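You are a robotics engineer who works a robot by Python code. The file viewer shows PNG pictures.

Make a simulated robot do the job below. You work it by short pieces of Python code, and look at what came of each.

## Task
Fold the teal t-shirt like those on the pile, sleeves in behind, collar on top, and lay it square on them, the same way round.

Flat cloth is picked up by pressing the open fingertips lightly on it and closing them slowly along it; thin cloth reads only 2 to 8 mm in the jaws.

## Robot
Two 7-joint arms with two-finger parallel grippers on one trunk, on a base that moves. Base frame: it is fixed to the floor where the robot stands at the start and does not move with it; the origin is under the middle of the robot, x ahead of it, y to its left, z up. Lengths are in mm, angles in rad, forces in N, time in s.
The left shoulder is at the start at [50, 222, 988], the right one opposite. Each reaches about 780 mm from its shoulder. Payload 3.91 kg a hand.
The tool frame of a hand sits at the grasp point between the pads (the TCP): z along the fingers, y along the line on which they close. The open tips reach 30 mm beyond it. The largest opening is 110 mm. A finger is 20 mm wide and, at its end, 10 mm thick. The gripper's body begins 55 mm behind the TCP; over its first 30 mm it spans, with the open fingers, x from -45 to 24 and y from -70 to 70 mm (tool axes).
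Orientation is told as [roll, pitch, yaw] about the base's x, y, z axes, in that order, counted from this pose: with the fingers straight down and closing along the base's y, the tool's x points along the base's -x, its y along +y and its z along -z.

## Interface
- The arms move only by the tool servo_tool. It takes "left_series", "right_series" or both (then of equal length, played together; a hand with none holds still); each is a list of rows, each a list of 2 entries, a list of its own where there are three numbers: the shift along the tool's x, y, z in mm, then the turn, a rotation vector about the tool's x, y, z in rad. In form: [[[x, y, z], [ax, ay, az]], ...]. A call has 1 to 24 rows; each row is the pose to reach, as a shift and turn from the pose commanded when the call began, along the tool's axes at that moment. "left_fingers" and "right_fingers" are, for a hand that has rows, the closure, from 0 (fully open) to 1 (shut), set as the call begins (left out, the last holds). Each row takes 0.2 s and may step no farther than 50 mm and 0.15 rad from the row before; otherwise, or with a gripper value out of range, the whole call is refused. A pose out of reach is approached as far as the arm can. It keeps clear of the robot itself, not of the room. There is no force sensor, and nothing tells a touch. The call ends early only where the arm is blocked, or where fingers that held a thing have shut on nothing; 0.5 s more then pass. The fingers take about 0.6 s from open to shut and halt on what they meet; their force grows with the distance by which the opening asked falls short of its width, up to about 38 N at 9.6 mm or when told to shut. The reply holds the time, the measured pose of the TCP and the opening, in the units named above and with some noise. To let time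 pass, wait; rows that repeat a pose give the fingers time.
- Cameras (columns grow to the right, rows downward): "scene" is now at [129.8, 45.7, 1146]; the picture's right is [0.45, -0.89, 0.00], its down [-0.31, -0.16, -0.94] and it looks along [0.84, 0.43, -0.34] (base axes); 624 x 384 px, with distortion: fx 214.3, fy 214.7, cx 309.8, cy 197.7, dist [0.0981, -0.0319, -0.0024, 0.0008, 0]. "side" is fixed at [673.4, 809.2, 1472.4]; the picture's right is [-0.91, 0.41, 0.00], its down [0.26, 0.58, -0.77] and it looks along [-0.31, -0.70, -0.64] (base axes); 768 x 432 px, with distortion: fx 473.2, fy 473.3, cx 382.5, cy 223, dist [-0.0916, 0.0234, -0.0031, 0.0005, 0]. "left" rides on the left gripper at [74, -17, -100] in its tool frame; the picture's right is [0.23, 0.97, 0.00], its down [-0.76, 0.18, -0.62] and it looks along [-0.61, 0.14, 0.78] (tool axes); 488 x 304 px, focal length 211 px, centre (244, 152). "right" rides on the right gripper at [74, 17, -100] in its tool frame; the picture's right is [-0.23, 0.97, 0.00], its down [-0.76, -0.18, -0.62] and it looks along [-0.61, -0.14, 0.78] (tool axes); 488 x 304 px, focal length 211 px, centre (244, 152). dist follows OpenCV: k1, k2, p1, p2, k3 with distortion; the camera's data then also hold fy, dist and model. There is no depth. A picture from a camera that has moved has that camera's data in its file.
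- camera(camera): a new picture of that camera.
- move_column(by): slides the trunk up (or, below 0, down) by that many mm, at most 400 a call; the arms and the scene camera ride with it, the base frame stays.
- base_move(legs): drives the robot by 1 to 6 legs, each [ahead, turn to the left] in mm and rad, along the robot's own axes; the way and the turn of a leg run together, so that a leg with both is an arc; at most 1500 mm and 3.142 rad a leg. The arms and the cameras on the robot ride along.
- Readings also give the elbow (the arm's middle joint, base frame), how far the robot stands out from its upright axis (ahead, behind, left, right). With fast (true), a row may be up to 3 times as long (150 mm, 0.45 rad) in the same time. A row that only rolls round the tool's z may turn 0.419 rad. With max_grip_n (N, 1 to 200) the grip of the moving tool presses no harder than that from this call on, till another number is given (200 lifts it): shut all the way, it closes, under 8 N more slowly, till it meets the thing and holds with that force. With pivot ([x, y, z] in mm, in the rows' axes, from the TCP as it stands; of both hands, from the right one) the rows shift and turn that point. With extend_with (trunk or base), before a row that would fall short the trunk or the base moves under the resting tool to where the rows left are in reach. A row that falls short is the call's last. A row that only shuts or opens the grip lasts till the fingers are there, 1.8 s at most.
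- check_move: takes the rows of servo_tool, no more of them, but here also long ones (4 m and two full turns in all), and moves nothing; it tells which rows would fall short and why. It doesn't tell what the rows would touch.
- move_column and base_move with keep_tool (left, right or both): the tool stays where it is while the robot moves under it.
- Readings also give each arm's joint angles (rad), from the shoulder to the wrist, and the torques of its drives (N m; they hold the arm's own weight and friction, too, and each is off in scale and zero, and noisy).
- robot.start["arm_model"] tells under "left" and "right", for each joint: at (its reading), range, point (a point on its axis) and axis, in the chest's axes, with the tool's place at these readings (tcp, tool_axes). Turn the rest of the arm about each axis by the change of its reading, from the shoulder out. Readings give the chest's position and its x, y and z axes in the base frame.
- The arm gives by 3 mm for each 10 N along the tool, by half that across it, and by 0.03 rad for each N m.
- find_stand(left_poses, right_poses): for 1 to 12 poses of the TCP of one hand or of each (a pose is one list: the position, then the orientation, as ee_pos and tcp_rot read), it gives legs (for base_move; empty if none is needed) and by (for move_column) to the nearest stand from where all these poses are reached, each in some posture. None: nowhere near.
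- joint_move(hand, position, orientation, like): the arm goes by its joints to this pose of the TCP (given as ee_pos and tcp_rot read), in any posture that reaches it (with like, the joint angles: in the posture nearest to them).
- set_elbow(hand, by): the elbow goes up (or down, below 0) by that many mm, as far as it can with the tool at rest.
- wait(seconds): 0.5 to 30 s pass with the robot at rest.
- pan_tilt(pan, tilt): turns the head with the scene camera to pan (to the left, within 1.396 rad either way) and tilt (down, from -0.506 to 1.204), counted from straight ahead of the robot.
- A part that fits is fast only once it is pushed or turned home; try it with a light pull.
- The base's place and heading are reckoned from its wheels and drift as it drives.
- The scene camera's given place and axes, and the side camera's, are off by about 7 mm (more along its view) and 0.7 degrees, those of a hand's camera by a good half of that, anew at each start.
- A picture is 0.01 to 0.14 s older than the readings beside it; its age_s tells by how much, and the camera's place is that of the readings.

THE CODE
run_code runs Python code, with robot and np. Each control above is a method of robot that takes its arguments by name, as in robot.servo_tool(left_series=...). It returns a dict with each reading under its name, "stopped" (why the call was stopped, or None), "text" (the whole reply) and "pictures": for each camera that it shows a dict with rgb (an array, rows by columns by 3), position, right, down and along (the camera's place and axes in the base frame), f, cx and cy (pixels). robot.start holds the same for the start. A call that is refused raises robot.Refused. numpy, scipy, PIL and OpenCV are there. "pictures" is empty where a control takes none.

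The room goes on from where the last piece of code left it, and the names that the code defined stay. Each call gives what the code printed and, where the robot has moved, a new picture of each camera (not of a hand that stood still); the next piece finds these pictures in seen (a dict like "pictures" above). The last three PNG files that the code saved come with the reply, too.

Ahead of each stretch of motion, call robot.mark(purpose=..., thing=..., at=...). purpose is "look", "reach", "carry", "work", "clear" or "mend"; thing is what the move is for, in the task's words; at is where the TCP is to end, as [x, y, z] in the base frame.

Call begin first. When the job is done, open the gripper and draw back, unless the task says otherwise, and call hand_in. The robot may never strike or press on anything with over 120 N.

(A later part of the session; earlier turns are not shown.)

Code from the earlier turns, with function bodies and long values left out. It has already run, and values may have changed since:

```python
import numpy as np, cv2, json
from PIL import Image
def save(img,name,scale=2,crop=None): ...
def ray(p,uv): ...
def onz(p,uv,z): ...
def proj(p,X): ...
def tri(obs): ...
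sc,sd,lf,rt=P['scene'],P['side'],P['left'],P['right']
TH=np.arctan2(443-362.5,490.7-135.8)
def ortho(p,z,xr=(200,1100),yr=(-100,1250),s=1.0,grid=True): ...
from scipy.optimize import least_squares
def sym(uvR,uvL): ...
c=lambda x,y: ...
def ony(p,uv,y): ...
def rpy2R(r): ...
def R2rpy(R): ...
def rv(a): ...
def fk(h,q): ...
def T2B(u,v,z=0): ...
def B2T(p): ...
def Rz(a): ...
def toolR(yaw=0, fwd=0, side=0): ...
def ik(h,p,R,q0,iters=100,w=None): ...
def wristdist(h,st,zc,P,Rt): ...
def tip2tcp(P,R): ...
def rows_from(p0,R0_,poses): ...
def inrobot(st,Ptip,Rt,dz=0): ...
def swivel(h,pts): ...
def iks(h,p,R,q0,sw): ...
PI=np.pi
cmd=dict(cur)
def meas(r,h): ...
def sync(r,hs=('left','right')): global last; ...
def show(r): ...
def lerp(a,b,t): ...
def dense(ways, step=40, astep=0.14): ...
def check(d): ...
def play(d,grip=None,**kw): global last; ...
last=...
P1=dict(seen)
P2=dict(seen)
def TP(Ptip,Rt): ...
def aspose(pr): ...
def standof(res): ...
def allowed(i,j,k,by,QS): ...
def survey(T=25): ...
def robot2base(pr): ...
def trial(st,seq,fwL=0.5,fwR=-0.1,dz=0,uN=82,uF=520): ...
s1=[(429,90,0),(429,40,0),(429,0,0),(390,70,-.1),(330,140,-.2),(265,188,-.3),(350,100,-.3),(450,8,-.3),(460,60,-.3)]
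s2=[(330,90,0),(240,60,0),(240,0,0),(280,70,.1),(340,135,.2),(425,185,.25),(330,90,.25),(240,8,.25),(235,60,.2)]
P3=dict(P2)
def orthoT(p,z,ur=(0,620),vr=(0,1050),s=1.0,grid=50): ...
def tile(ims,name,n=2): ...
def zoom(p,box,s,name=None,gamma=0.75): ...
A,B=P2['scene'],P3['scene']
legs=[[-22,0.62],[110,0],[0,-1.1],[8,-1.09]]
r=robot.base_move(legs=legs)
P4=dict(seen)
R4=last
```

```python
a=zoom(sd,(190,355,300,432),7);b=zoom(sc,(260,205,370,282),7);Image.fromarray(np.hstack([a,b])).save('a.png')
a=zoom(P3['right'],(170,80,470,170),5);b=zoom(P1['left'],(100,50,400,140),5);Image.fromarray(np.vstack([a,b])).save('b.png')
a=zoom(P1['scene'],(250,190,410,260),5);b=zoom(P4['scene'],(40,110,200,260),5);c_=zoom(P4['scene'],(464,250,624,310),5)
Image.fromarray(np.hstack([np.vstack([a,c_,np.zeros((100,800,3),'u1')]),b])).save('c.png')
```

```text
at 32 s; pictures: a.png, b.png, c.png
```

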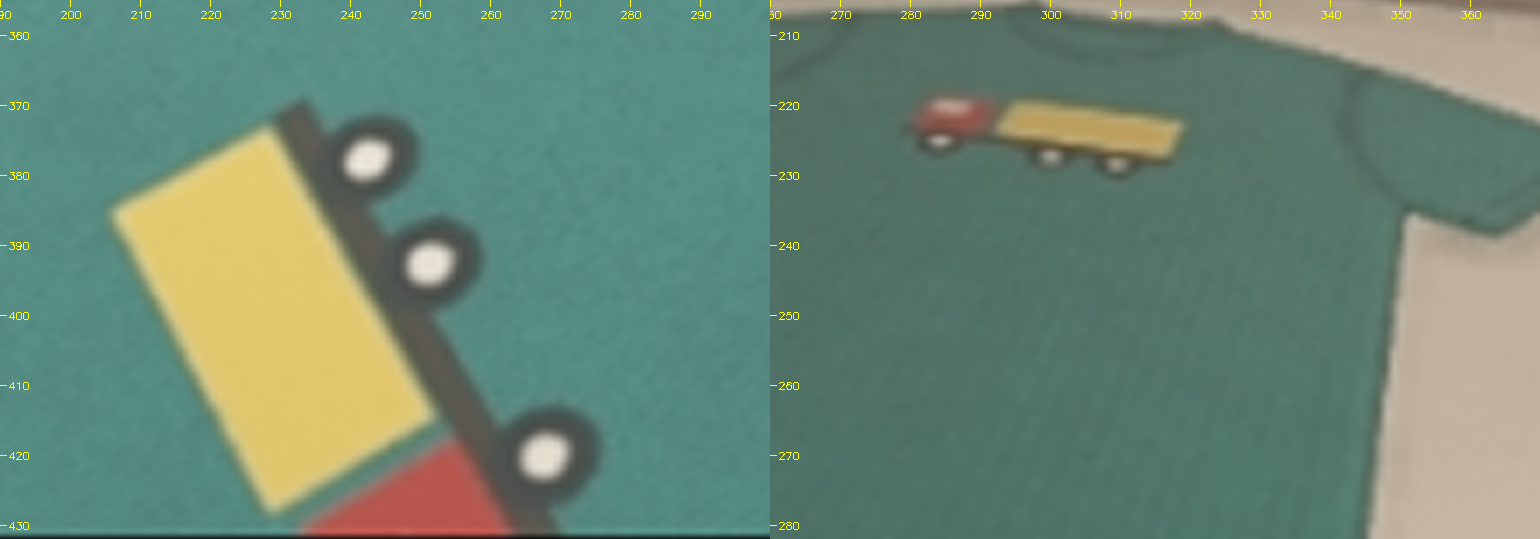

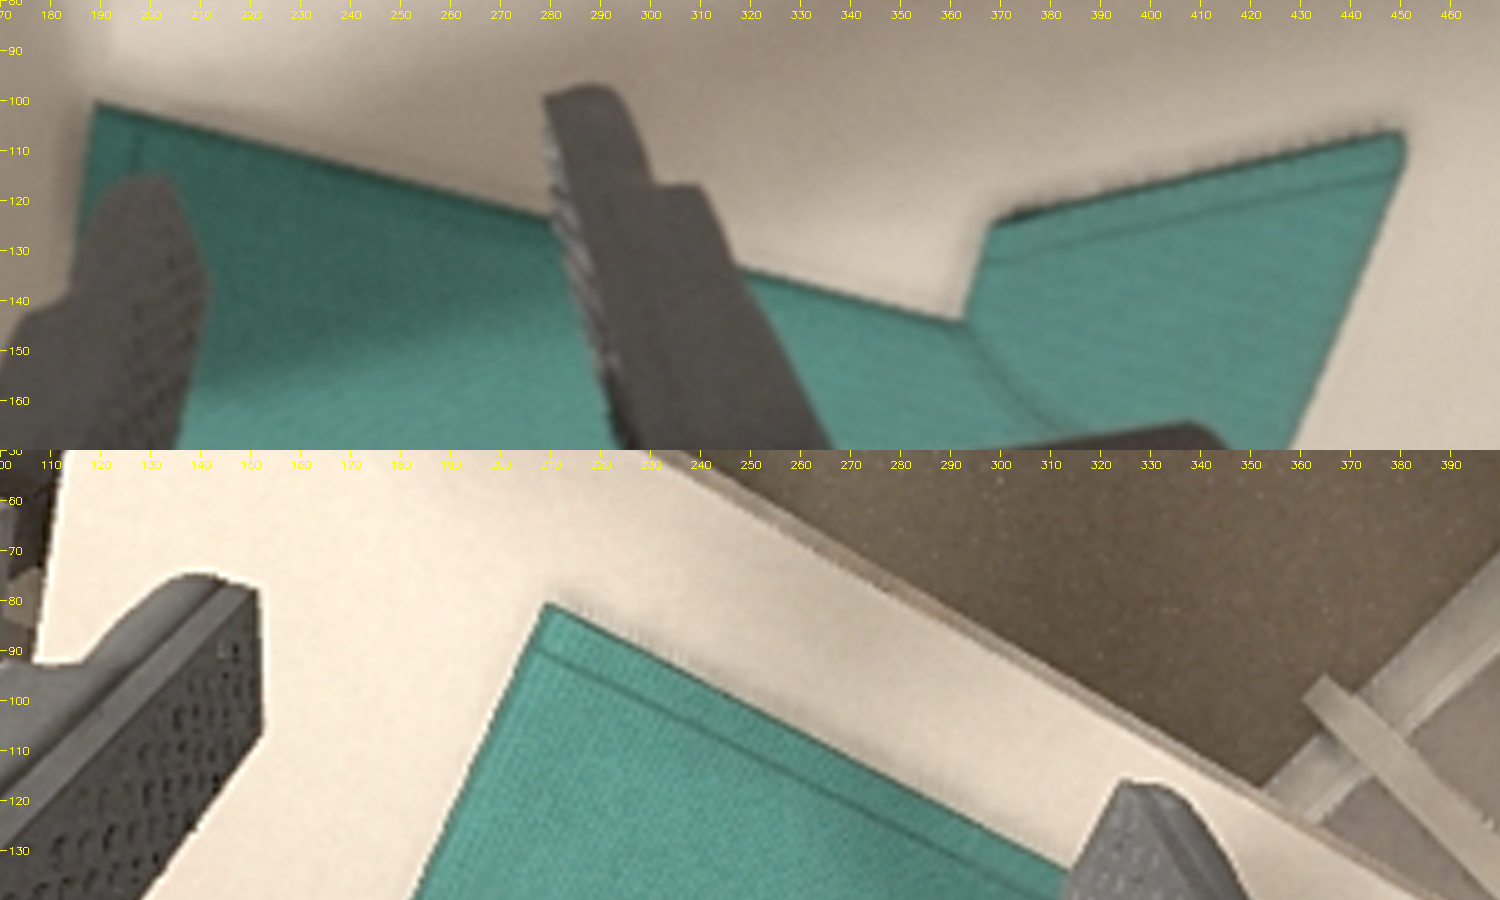

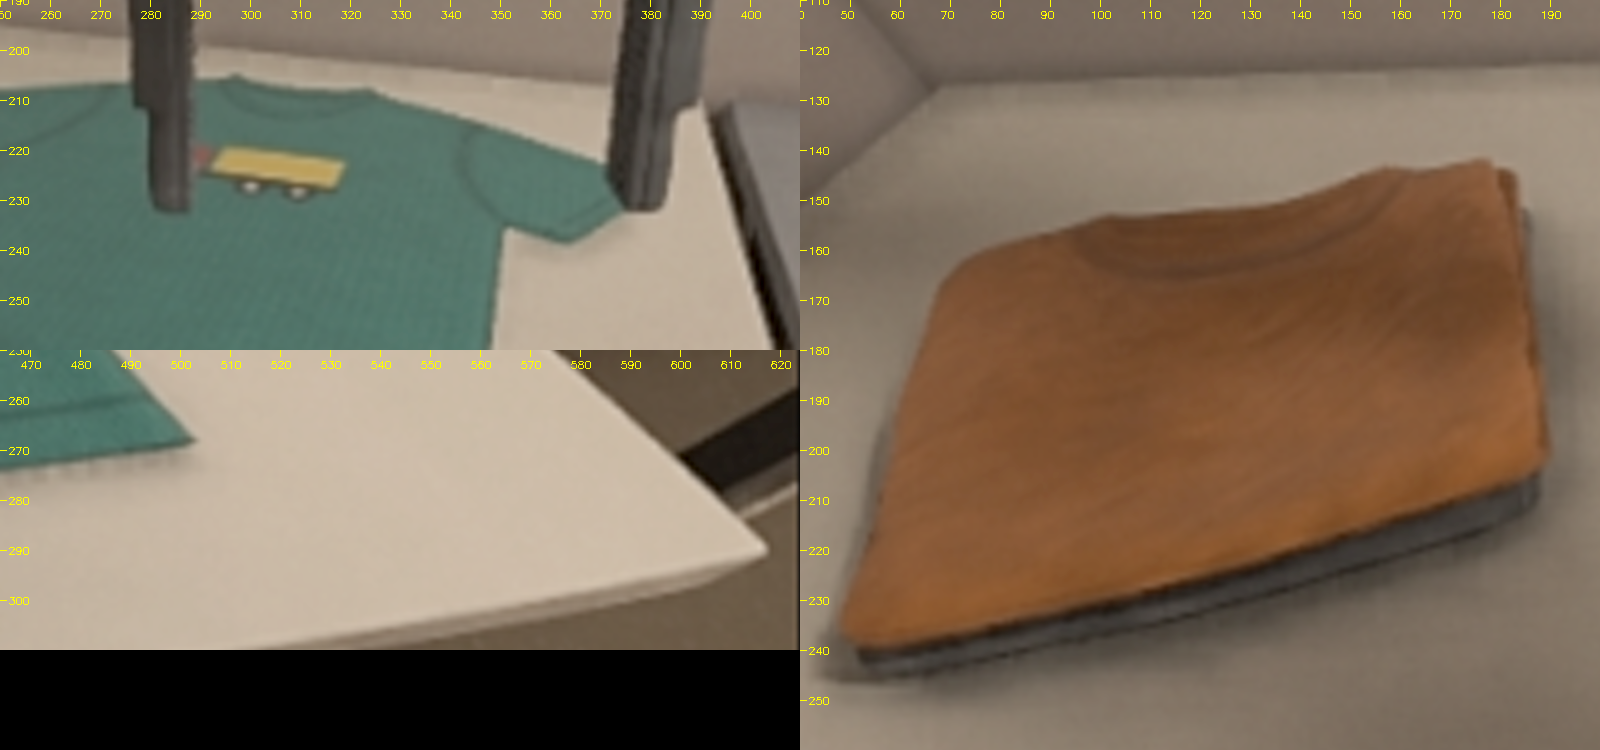

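```python
OBS=[
(sc,'scene',0,dict(hemR=(342.5,310),hemL=(180.5,278.5),armR=(351,235.2),slLowR=(363.7,238.8),w1=(284.4,225),w2=(300.1,227.2),w3=(309.6,228.3),neckL=(297.3,205),neckR=(324,208),tNR=(435,365),tFL=(179,188.2),armL=(247,222),slLowL=(235.6,222.6),tFR=(390,209.5))),
(sd,'side',0,dict(hemR=(352,256.7),hemL=(476,381),armR=(214.7,322),slLowR=(214,305),w3=(242.4,377.7),w2=(251.4,392.5),w1=(267.7,420),tNR=(335.5,213.5))),
(lf,'left',0,dict(hemR=(93,74.5),hemL=(272.5,75),armL=(264.7,176.5),slLowL=(277.5,174.5),tNR=(5,44),w1=(216.5,178.7))),
(rt,'right',0,dict(hemR=(307.5,105),tNR=(240,107.5),armL=(477,142))),
(P1['left'],'left',0,dict(hemR=(209,80.5))),
(P2['scene'],'scene',1,dict(tNL=(335,140),tFL=(548.5,119.7))),
(P3['scene'],'scene',1,dict(tNL=(338,122),tFL=(565,101.7))),
(P3['right'],'right',1,dict(hemL=(188.8,100),armL=(362.5,144),slLowL=(368.3,124.3))),
(P2['right'],'right',1,dict(hemL=(195.2,87.7),armL=(351.5,128.3),slLowL=(356.7,109.3))),
(P2['left'],'left',1,dict(tNL=(194.5,159))),
(P4['scene'],'scene',2,dict(hemR=(503,268),hemL=(266,303.5),armL=(264,172.3),slLowL=(246.5,177.8),armR=(410,159.5),slLowR=(427,160.3),w1=(320.2,165.7),w2=(342.7,163.6),w3=(355.7,162.3),neckL=(304,127),neckR=(340,124.3),tFR=(411.5,109.6),tNR=(617.7,289.8),tFL=(67.5,127.3),slTopL=(223,155.5),slTopR=(429.3,138))),
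(P4['left'],'left',2,dict(w3=(176.5,121.2),w2=(193.8,122.6),w1=(222.8,125),armL=(292.3,127.6),slLowL=(312.3,123),slLowR=(79,103.3))),
(P4['right'],'right',2,dict(hemR=(294.3,8.7),tNR=(357,73))),
]
def toolpt(r,h,x): p,R=meas(r,h);return p+R@np.array(x,float)
FO=[(P4['left'],'left',toolpt(R4,'left',(10,-55,30)),(151.3,77.5),1.5),(P4['left'],'left',toolpt(R4,'left',(-10,-55,30)),(152.4,106.5),1.5),(P4['left'],'left',toolpt(R4,'left',(10,55,30)),(325,116),1.5),(P4['left'],'left',toolpt(R4,'left',(-10,55,30)),(312.3,138),1.5),
(P4['right'],'right',toolpt(R4,'right',(10,-25.2,30)),(203,115),1.5),(P4['right'],'right',toolpt(R4,'right',(-10,-25.2,30)),(212,137),1.5),(P4['right'],'right',toolpt(R4,'right',(10,25.2,30)),(278.5,99),1.5),
(P4['scene'],'scene',toolpt(R4,'left',(10,55,30)),(287,89.5),1.2),(P4['scene'],'scene',toolpt(R4,'left',(10,-55,30)),(387,89),1.2)]
CAMS=['scene','side','left','right'];REF=2
def fixcam(p,e,drift=None):
    C=np.stack([p['right'],p['down'],p['along']],1);pos=np.array(p['position'],float)+C@e[:3];C=C@rv(e[3:])
    if drift is not None:
        c0=np.array([150,400,0.]);Rd=Rz(drift[2]);pos=c0+Rd@(pos-c0)+[drift[0],drift[1],0];C=Rd@C
    q=dict(p);q.update(position=pos,right=C[:,0],down=C[:,1],along=C[:,2]);return q
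def BA(OBS,FO,ref,zprior=None):
    names=sorted({k for o in OBS for k in o[3]});stands=sorted({o[2] for o in OBS}-{ref})
    X0={}
    for o in OBS:
        for k,uv in o[3].items(): X0[k]=onz(o[0],uv,797)[:2]
    def unpack(x):
        E={c:x[6*i:6*i+6] for i,c in enumerate(CAMS)};n=24
        Dd={s:x[n+3*i:n+3*i+3] for i,s in enumerate(stands)};Dd[ref]=np.zeros(3);n+=3*len(stands)
        z=x[n];n+=1
        return E,Dd,z,{k:np.r_[x[n+2*i:n+2*i+2],z+(0 if k[0]=='t' else 2.5)] for i,k in enumerate(names)}
    def f(x):
        E,Dd,z,X=unpack(x);res=[]
        for p,cn,s,ob in OBS:
            q=fixcam(p,E[cn],Dd[s]);res.append(((proj(q,[X[k] for k in ob])-np.array(list(ob.values())))/0.6).ravel())
        for p,cn,Xw,uv,sg in FO: res.append((proj(fixcam(p,E[cn]),Xw)[0]-uv)/sg)
        for cn in CAMS:
            k=1 if cn in('scene','side') else .55
            res.append(E[cn]/(k*np.array([4,4,6,.008,.008,.008])))
        for s in stands: res.append(Dd[s]/[20,20,.03])
        if zprior: res.append([(z-zprior[0])/zprior[1]])
        return np.concatenate(res)
    x0=np.r_[np.zeros(24+3*len(stands)),795,np.concatenate([X0[k] for k in names])]
    r=least_squares(f,x0,x_scale='jac',loss='soft_l1',f_scale=2)
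    cov=np.linalg.inv(r.jac.T@r.jac);sdv=np.sqrt(np.diag(cov))
    E,Dd,z,X=unpack(r.x)
    print('rms',np.sqrt(np.mean(r.fun**2)).round(2),'max',np.abs(r.fun).max().round(1),'z',z.round(1),'+-',sdv[24+3*len(stands)].round(1))
    for cn in CAMS: print(cn,E[cn][:3].round(1),(E[cn][3:]*1000).round(1))
    for s in Dd: print('drift',s,Dd[s][:2].round(1),round(Dd[s][2],4))
    return E,Dd,z,X
E,Dd,zt,X=BA(OBS,FO,2)
for k in X: print(k,B2T(X[k])[:2].round(1))
```

```text
rms 0.71 max 3.4 z 798.7 +- 1.2
scene [-6.5 -0.5  5.2] [  2.9  10.8 -10.4]
side [ 0.6  3.  -1.2] [ 5.9  0.2 -4.9]
left [ 2.6  4.1 11.2] [-4.9 -1.8 -0.2]
right [ 1.1 -0.2  1.8] [-5.6 -2.  -0.6]
drift 0 [-10.5   2.5] 0.0069
drift 1 [-1.4 -2.1] -0.0121
drift 2 [0. 0.] 0.0
armL [341.7 516.2]
armR [344.2 151.2]
hemL [ 49.  512.4]
hemR [ 51.8 149.6]
neckL [544.  392.3]
neckR [546.1 277.9]
slLowL [327.2 552.9]
slLowR [331.  112.6]
slTopL [422.2 615. ]
slTopR [428.4  52.7]
tFL [ 601.6 1034.7]
tFR [611.   12.9]
tNL [ -10.4 1029.5]
tNR [-2.   7.6]
w1 [349.6 378.1]
w2 [350.1 321.3]
w3 [350.6 288. ]
at 32 s; pictures: none, as the robot has not moved
```

```python
E,Dd,zt,X=BA(OBS,[f for f in FO if f[1]=='scene'],2)
for k in X: print(k,B2T(X[k])[:2].round(1),end='; ')
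def fc(p,cn): return fixcam(p,E[cn])
Image.fromarray(orthoT(fc(P4['scene'],'scene'),zt+2.5,(0,620),(0,950),1.6)).save('a.png')
tile([orthoT(p,zt+33,(130,480),(590,930),1.6) for p in [fc(P4['scene'],'scene'),fc(P4['left'],'left'),fixcam(P2['scene'],E['scene'],Dd[1]),fixcam(sc,E['scene'],Dd[0]),fixcam(P2['right'],E['right'],Dd[1]),fixcam(lf,E['left'],Dd[0])]],'b.png',3)
```

```text
rms 0.67 max 3.1 z 799.5 +- 1.2
scene [-6.6 -0.2  4.2] [  3.9  11.1 -10.1]
side [ 0.8  2.2 -1.8] [ 6.2  0.6 -4.5]
left [2.  3.8 8.4] [-6.4  0.1  0.5]
right [-0.2  1.8  1.2] [-3.3 -0.6 -0.7]
drift 0 [-10.5   2.9] 0.0068
drift 1 [-1.5 -0.8] -0.0121
drift 2 [0. 0.] 0.0
armL [341.7 516.8]; armR [343.7 151.1]; hemL [ 48.4 512.7]; hemR [ 51.2 149.7]; neckL [544.1 392.3]; neckR [546.2 277.8]; slLowL [327.1 553.5]; slLowR [330.4 112.3]; slTopL [422.1 615.2]; slTopR [428.2  52.3]; tFL [ 602.5 1035.7]; tFR [611.   12.5]; tNL [ -10.2 1030.8]; tNR [-2.8  7.8]; w1 [349.3 378.2]; w2 [349.7 321.3]; w3 [350.2 287.9];
at 32 s; pictures: a.png, b.png
```

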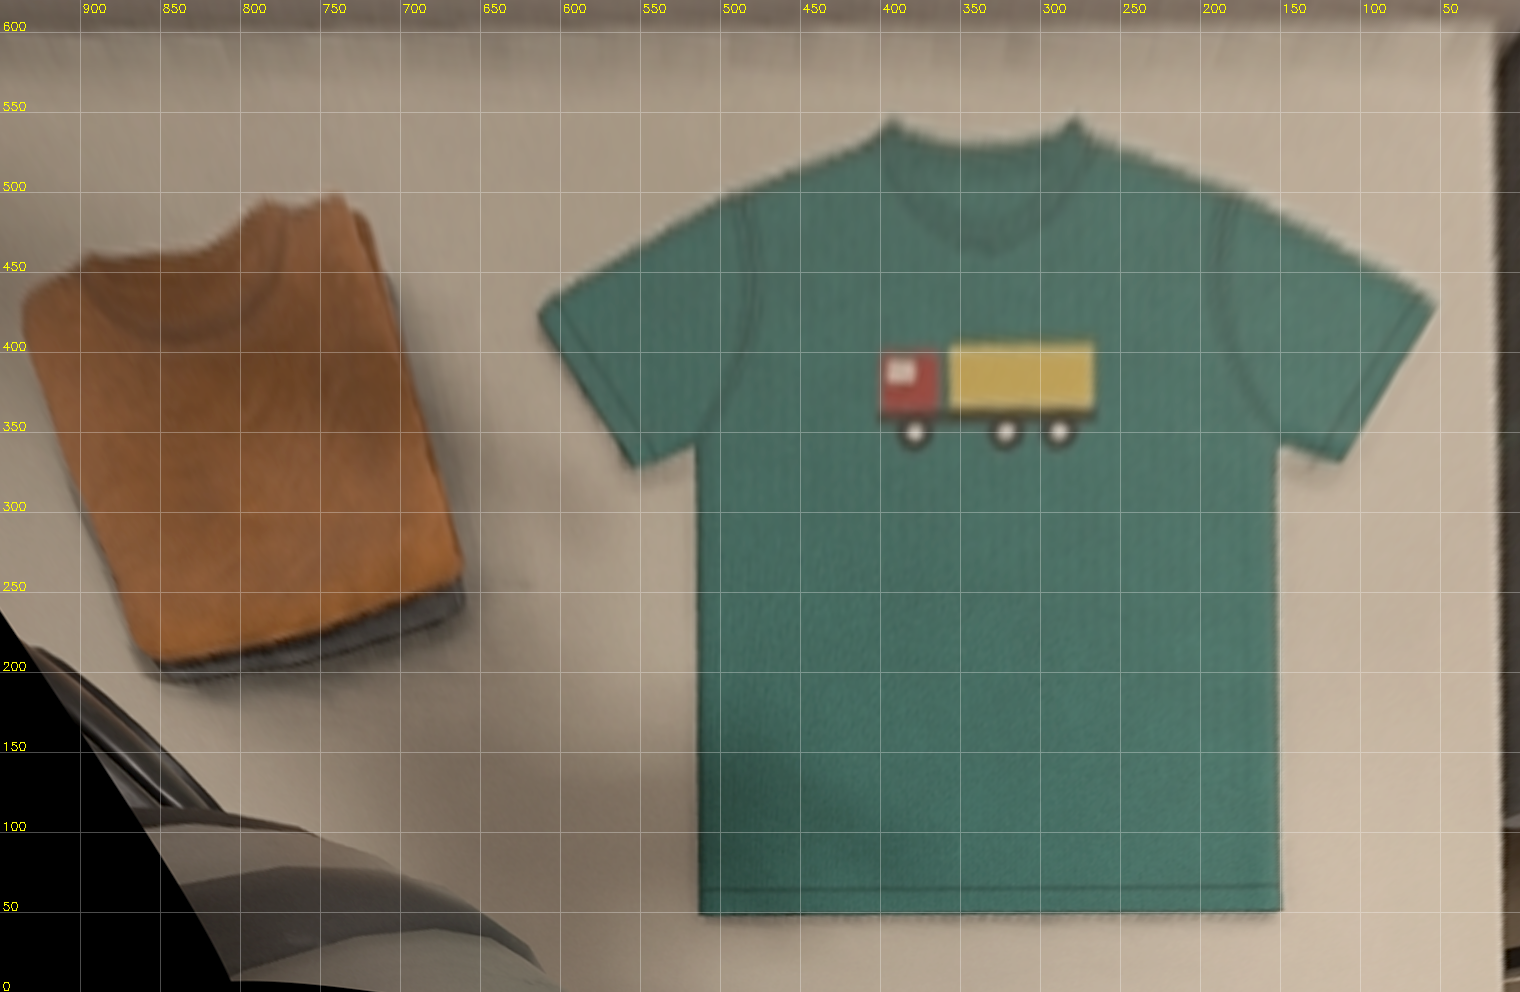

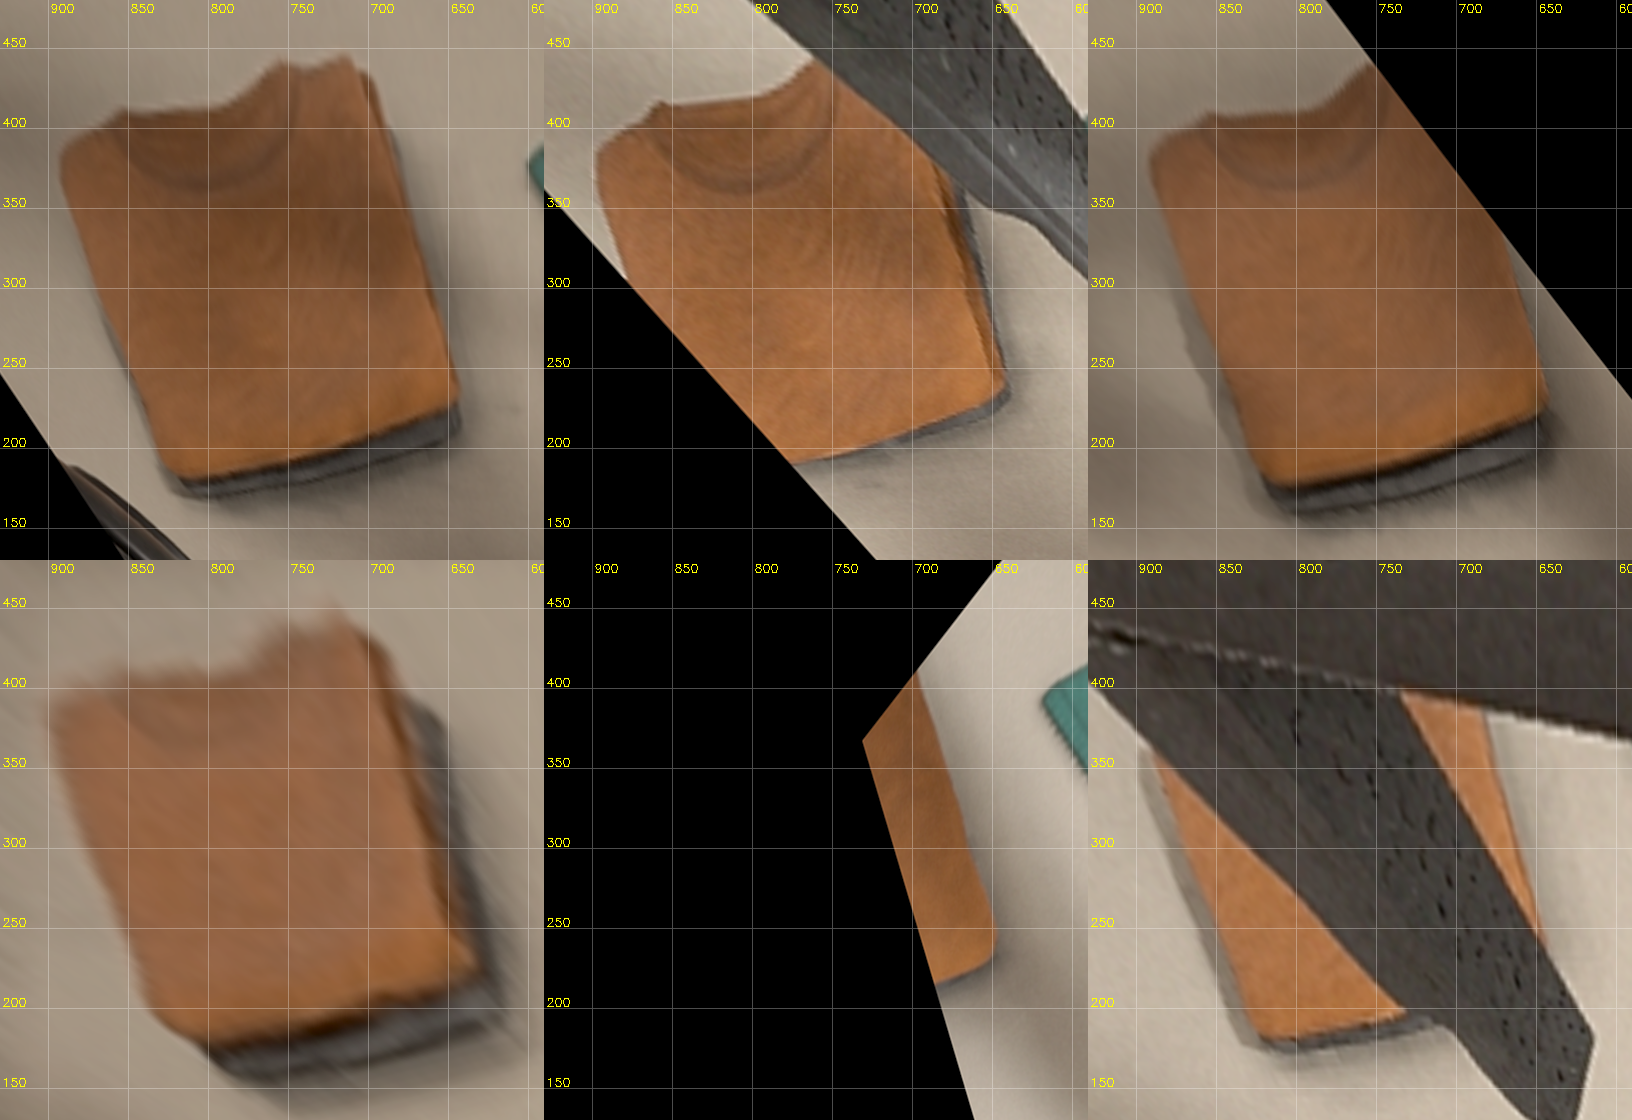

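```python
ZT=799.5
def pose(u,v,h,yaw=0,fw=0,side=0):
    # h: height of the lowest fingertip corner (forward lean only) above the table
    return TP([u,v,ZT+h+10*abs(np.sin(fw))],toolR(yaw,fw,side))
FWL,FWR=0.5,-0.1
uF,uN,vF,vN=505,72,434.5,431
def both(dv,h,side=0,ten=0): return pose(uF+ten/2,vF+dv,h,0,FWL,side),pose(uN-ten/2,vN+dv,h,PI,FWR,side)
def ways(lst): 
    b=[both(*x) for x in lst];return {'left':[x[0] for x in b],'right':[x[1] for x in b]}
full=[(0,90),(0,25),(0,0),(-40,70,-.1),(-100,140,-.2),(-170,190,-.3),(-80,100,-.3),(15,8,-.3),(30,60,-.3)]
print(check(dense(ways(full),step=150,astep=0.5)))
d=dense(ways([(0,90),(0,25)]),step=[42,33]);print(len(d['left']),check(d))
robot.mark(purpose='reach',thing='teal t-shirt, left fold line',at=both(0,0)[0][0].tolist())
r=play(d,{'left':1-50/110});show(r)
```

```text
every row is in reach
10 every row is in reach
t 34.5 stopped None base [122.9, 434.9, -0.403] chest [124.7, 436.0, 1011.8] out [630.0, 290.0, 490.0, 290.0]
left tcp [803.1 517.9 855.5] tipT [504.9 435.2 829.2] err [-0.2  0.6 -0.1] [-0.  0.  0.] w 50.2 
    q [1.943, 0.756, -2.133, 1.403, 1.396, -1.164, 1.321] elbT [ 269.  685. 1085.] tq [12.57, -1.51, 4.8, -2.04, -0.28, 0.06, 0.01]
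right tcp [398.6 421.8 855. ] tipT [ 71.8 430.9 825.1] err [-0.2 -0.1 -0.3] [-0. -0.  0.] w 50.5 
    q [2.421, -0.278, -2.068, 1.791, -0.586, 0.941, 0.812] elbT [ -64.  263. 1217.] tq [9.35, 6.75, 2.92, -2.73, -0.06, 0.02, 0.0]
at 34 s; pictures: scene, right, left, side
```

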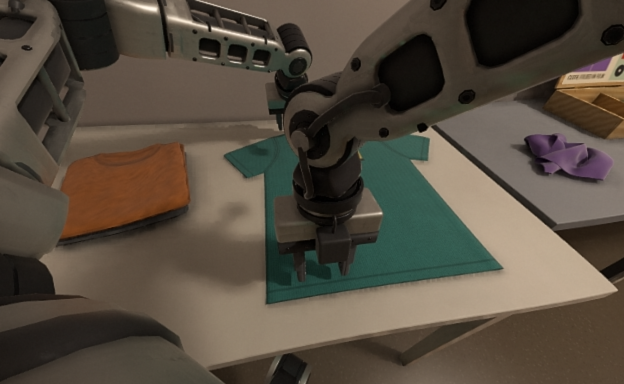

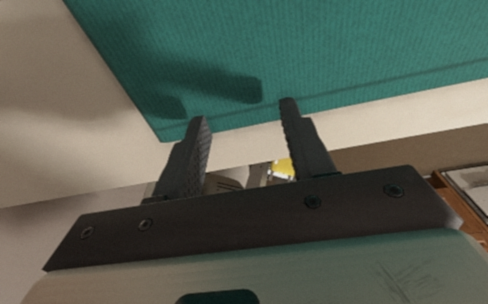

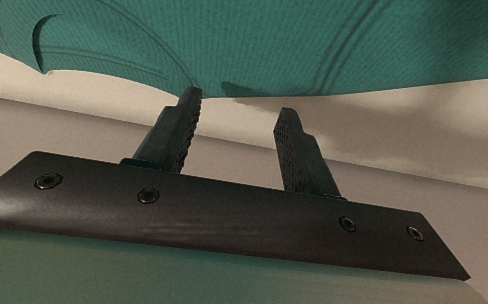

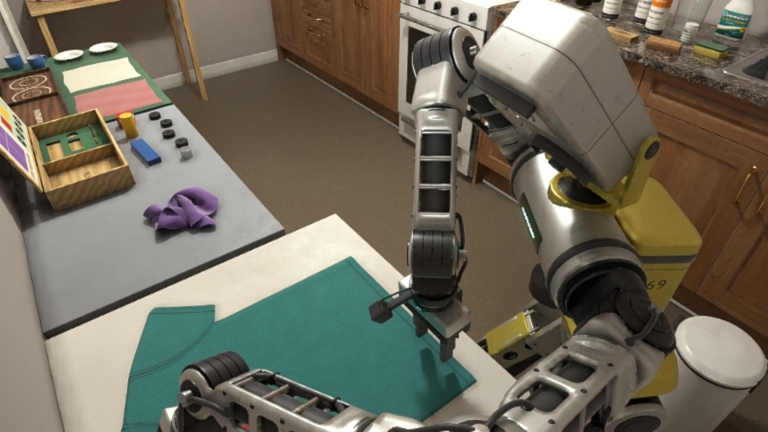

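```python
P5=dict(seen);R5=last
zoom(P5['left'],(0,0,370,130),4,'a.png');zoom(P5['right'],(100,40,400,170),5,'b.png')
tile([orthoT(fc(P5['left'],'left'),ZT+2.5,(420,570),(260,540),3,25),orthoT(fc(P5['right'],'right'),ZT+2.5,(0,150),(260,540),3,25)],'c.png',1)
```

```text
at 34 s; pictures: a.png, b.png, c.png
```

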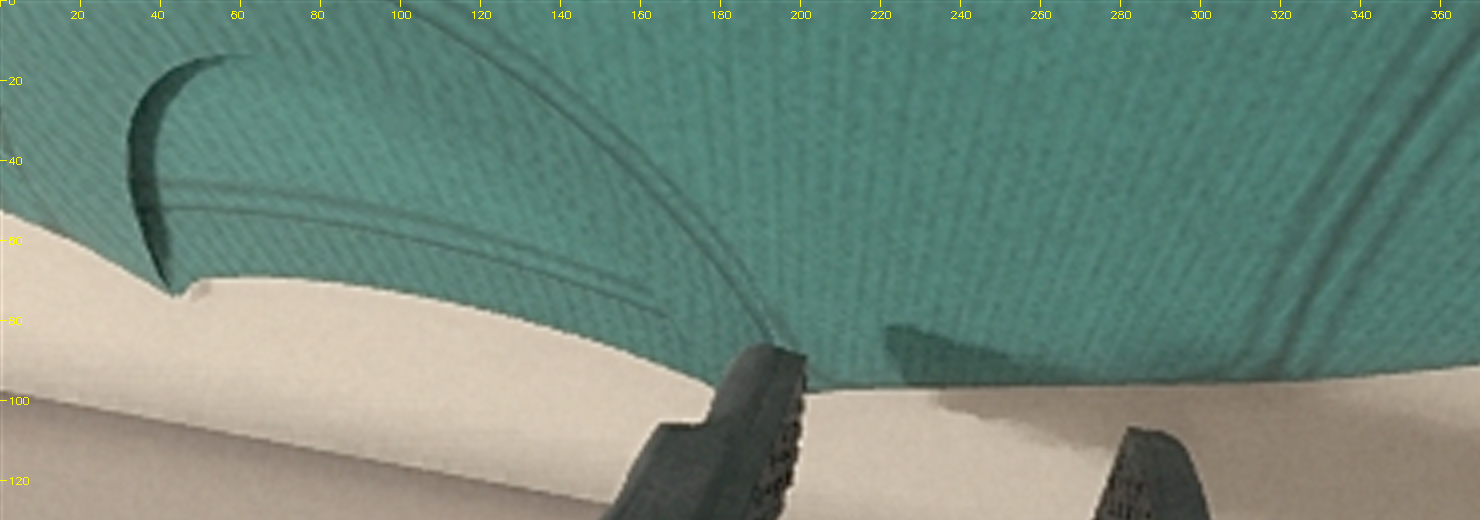

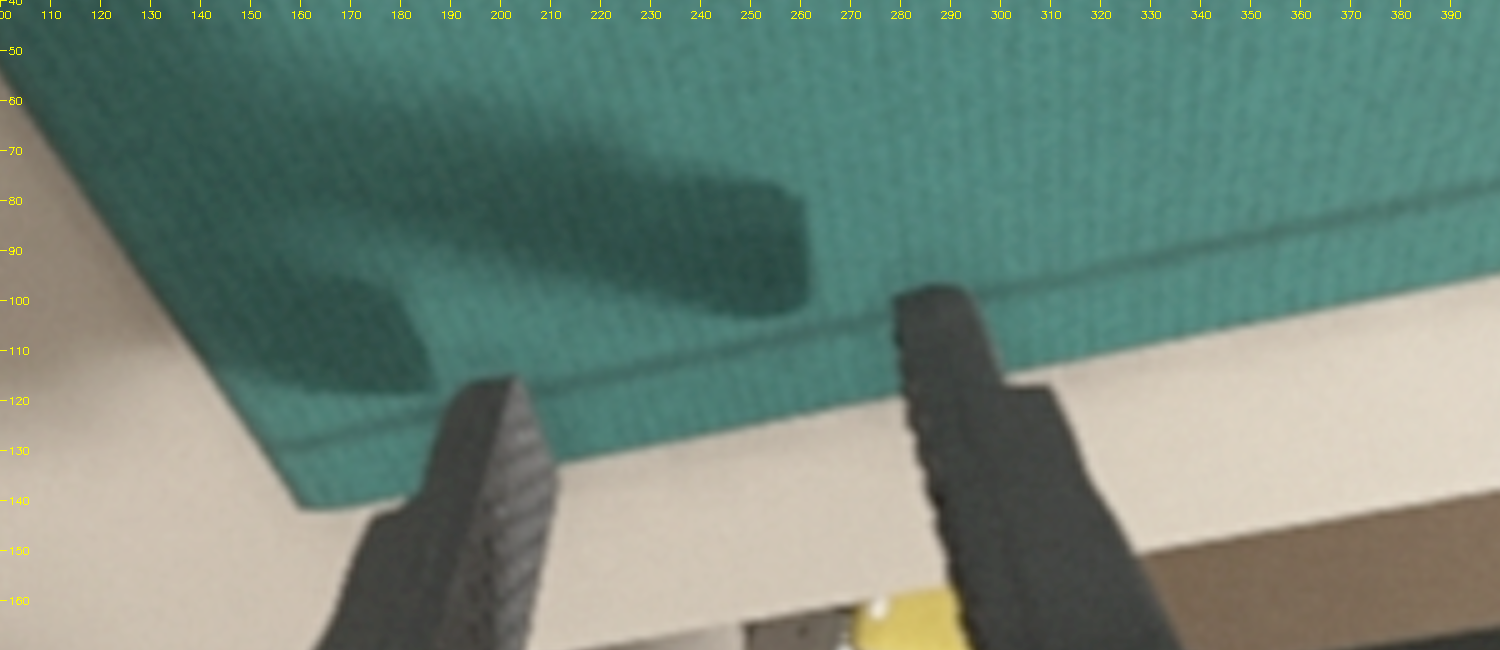

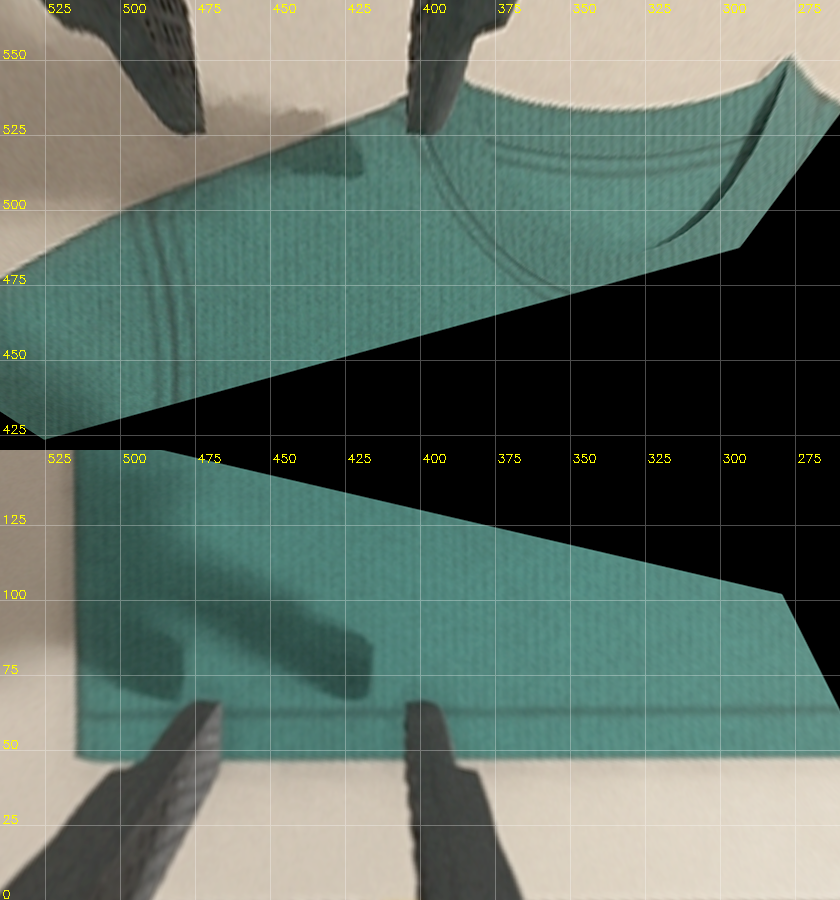

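```python
robot.mark(purpose='reach',thing='teal t-shirt, left fold line',at=both(0,0)[0][0].tolist())
r=play(dense(ways([(0,8),(0,2)]),step=20));show(r)
r=play(dense(ways([(0,-1)])));show(r)
```

```text
t 35.3 stopped None base [122.9, 434.9, -0.403] chest [124.7, 436.0, 1011.7] out [630.0, 290.0, 490.0, 290.0]
left tcp [803.  517.6 833.4] tipT [504.7 434.9 807.1] err [-0.3  0.3  0.8] [-0.  0.  0.] w 50.2 
    q [1.902, 0.752, -2.147, 1.403, 1.37, -1.124, 1.351] elbT [ 272.  683. 1076.] tq [12.16, -1.48, 4.61, -1.71, -0.15, -0.04, 0.07]
right tcp [398.9 421.9 833.1] tipT [ 72.2 430.9 803.2] err [ 0.1 -0.   0.8] [-0. -0.  0.] w 50.5 
    q [2.328, -0.279, -2.066, 1.798, -0.707, 0.927, 0.894] elbT [ -49.  252. 1198.] tq [9.2, 4.75, 2.66, -1.97, 0.0, -0.03, 0.0]
t 35.8 stopped None base [122.9, 434.9, -0.403] chest [124.2, 435.8, 1012.6] out [630.0, 290.0, 480.0, 290.0]
left tcp [803.1 517.5 833. ] tipT [504.9 434.8 806.7] err [-0.2  0.2  3.4] [-0. -0.  0.] w 50.2 
    q [1.899, 0.752, -2.147, 1.403, 1.363, -1.121, 1.356] elbT [ 272.  682. 1076.] tq [9.68, -2.16, 3.6, -1.5, -0.02, 0.2, 0.12]
right tcp [398.9 421.9 832.8] tipT [ 72.3 430.9 802.9] err [ 0.1 -0.   3.5] [-0.   -0.01  0.  ] w 50.5 
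    q [2.3, -0.269, -2.053, 1.796, -0.747, 0.941, 0.922] elbT [ -46.  247. 1194.] tq [7.07, 3.72, 2.21, -1.47, -0.21, -0.28, 0.01]
at 36 s; pictures: scene, right, left, side
```

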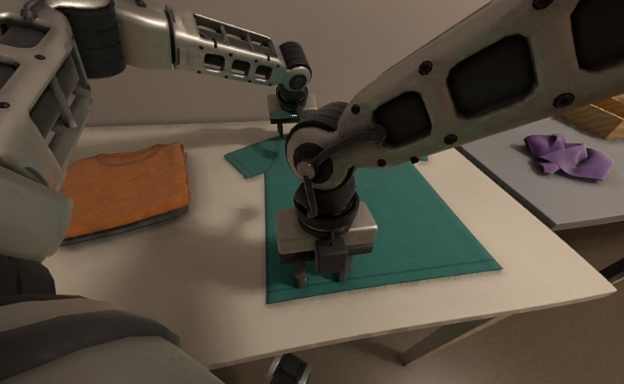

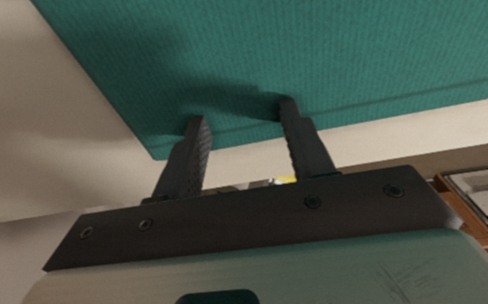

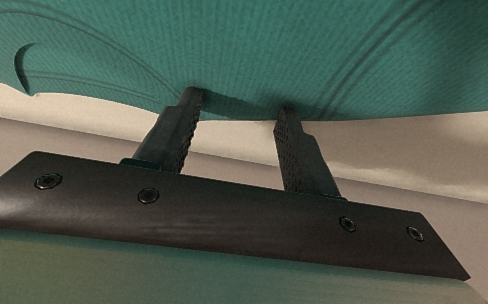

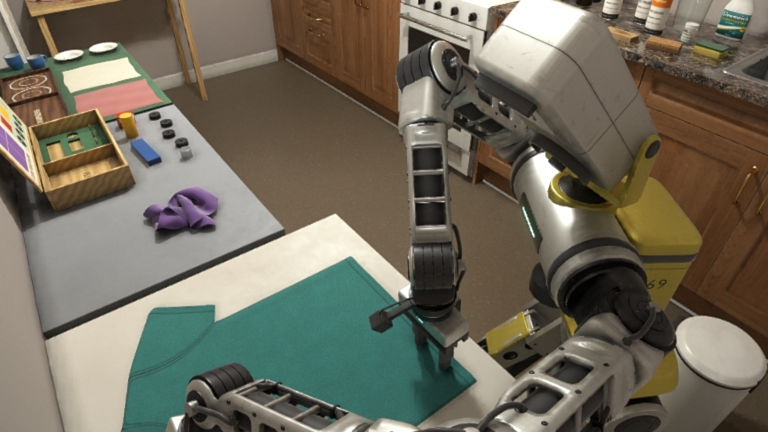

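```python
robot.mark(purpose='work',thing='teal t-shirt, pinch left fold line',at=cmd['left'][0].tolist())
def hold(hs=('left','right'),n=1): return {h:[cmd[h]]*n for h in hs}
r=play(hold(),{'left':1,'right':1},max_grip_n=7.5);show(r)
```

```text
t 39.1 stopped None base [122.9, 434.9, -0.403] chest [124.2, 436.0, 1012.3] out [620.0, 290.0, 490.0, 290.0]
left tcp [803.  517.1 833.1] tipT [504.7 434.3 806.8] err [-0.3 -0.2  3.5] [-0. -0. -0.] w 5.2 
    q [1.897, 0.754, -2.142, 1.405, 1.36, -1.121, 1.351] elbT [ 272.  683. 1075.] tq [10.14, -0.73, 3.75, -2.34, -0.23, 0.01, 0.05]
right tcp [399.1 422.3 832.8] tipT [ 72.6 431.5 802.9] err [0.3 0.4 3.5] [ 0.01 -0.01  0.  ] w 4.1 
    q [2.297, -0.264, -2.053, 1.796, -0.747, 0.939, 0.922] elbT [ -47.  245. 1193.] tq [7.66, 3.68, 1.68, -0.5, 0.02, 0.04, 0.01]
at 39 s; pictures: scene, right, left, side
```

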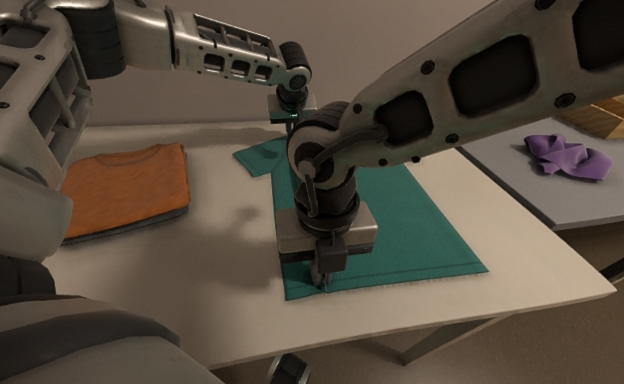

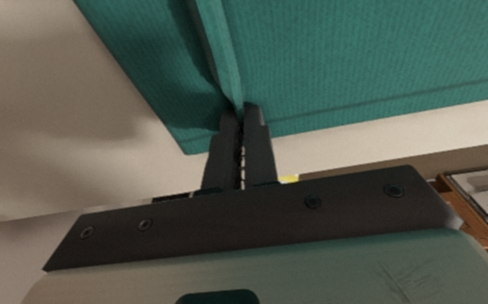

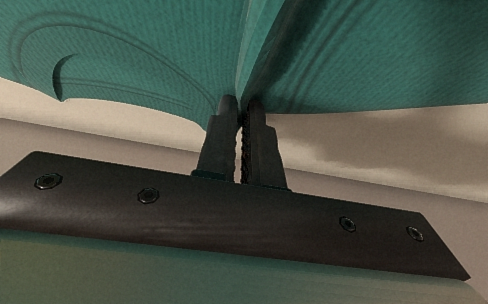

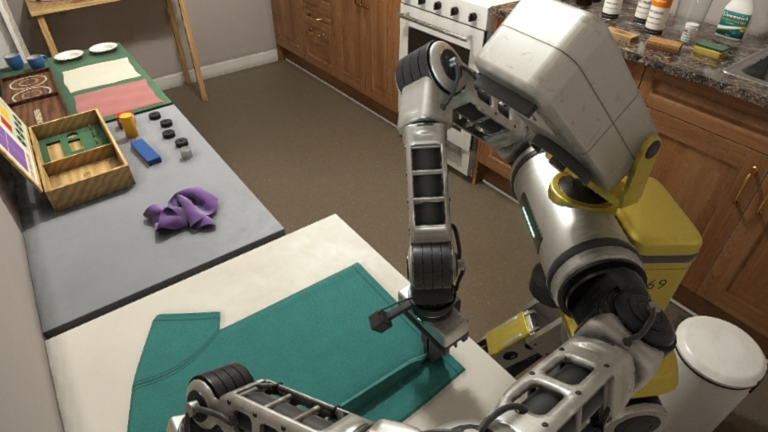

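```python
up=[(-4,14,0,2),(-40,70,-.1,3),(-100,138,-.2,3),(-168,190,-.3,3)]
d=dense(ways(up),step=[14,24,26,24]);print(len(d['left']),check(d))
robot.mark(purpose='work',thing='teal t-shirt, fold left side and sleeve in behind',at=d['left'][-1][0].tolist())
r=play(d,{'left':1,'right':1},max_grip_n=25);show(r)
```

```text
13 every row is in reach
t 42.3 stopped None base [122.9, 435.0, -0.403] chest [125.0, 436.1, 1012.6] out [720.0, 290.0, 360.0, 300.0]
left tcp [ 839.5  361.7 1018.8] tipT [505.8 267.1 993.6] err [-0.8  0.4 -0.6] [ 0.  0. -0.] w 4.1 
    q [1.967, 0.311, -1.84, 0.744, 1.63, -1.264, 1.136] elbT [ 242.  557. 1119.] tq [15.16, 0.3, 3.13, -2.05, -0.37, 0.61, 0.07]
right tcp [ 432.6  266.1 1019.7] tipT [ 70.5 262.8 991.2] err [ 0.1 -0.2  0.7] [0. 0. 0.] w 3.8 
    q [2.587, 0.108, -2.046, 1.7, -0.757, 1.546, 0.597] elbT [-153.  188. 1261.] tq [10.05, 3.08, 2.69, -3.8, -0.21, 0.46, -0.01]
at 42 s; pictures: scene, right, left, side
```

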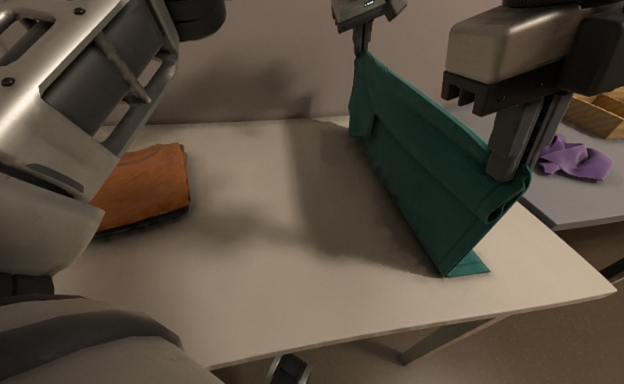

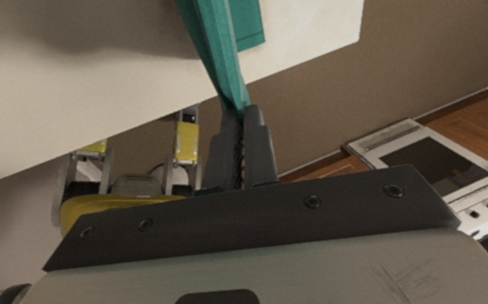

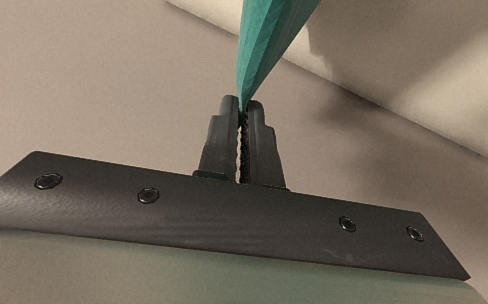

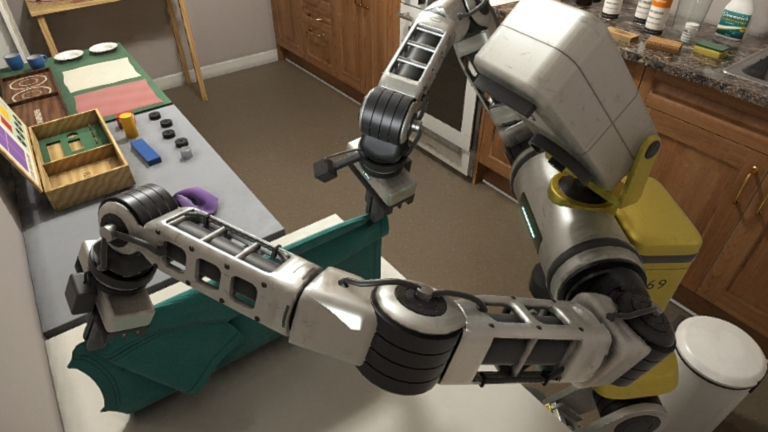

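```python
P6=dict(seen)
zoom(P6['scene'],(330,20,560,290),5,'a.png');zoom(P6['side'],(50,190,400,432),4,'b.png');zoom(P6['right'],(150,0,300,130),6,'c.png')
```

```text
at 42 s; pictures: a.png, b.png, c.png
```

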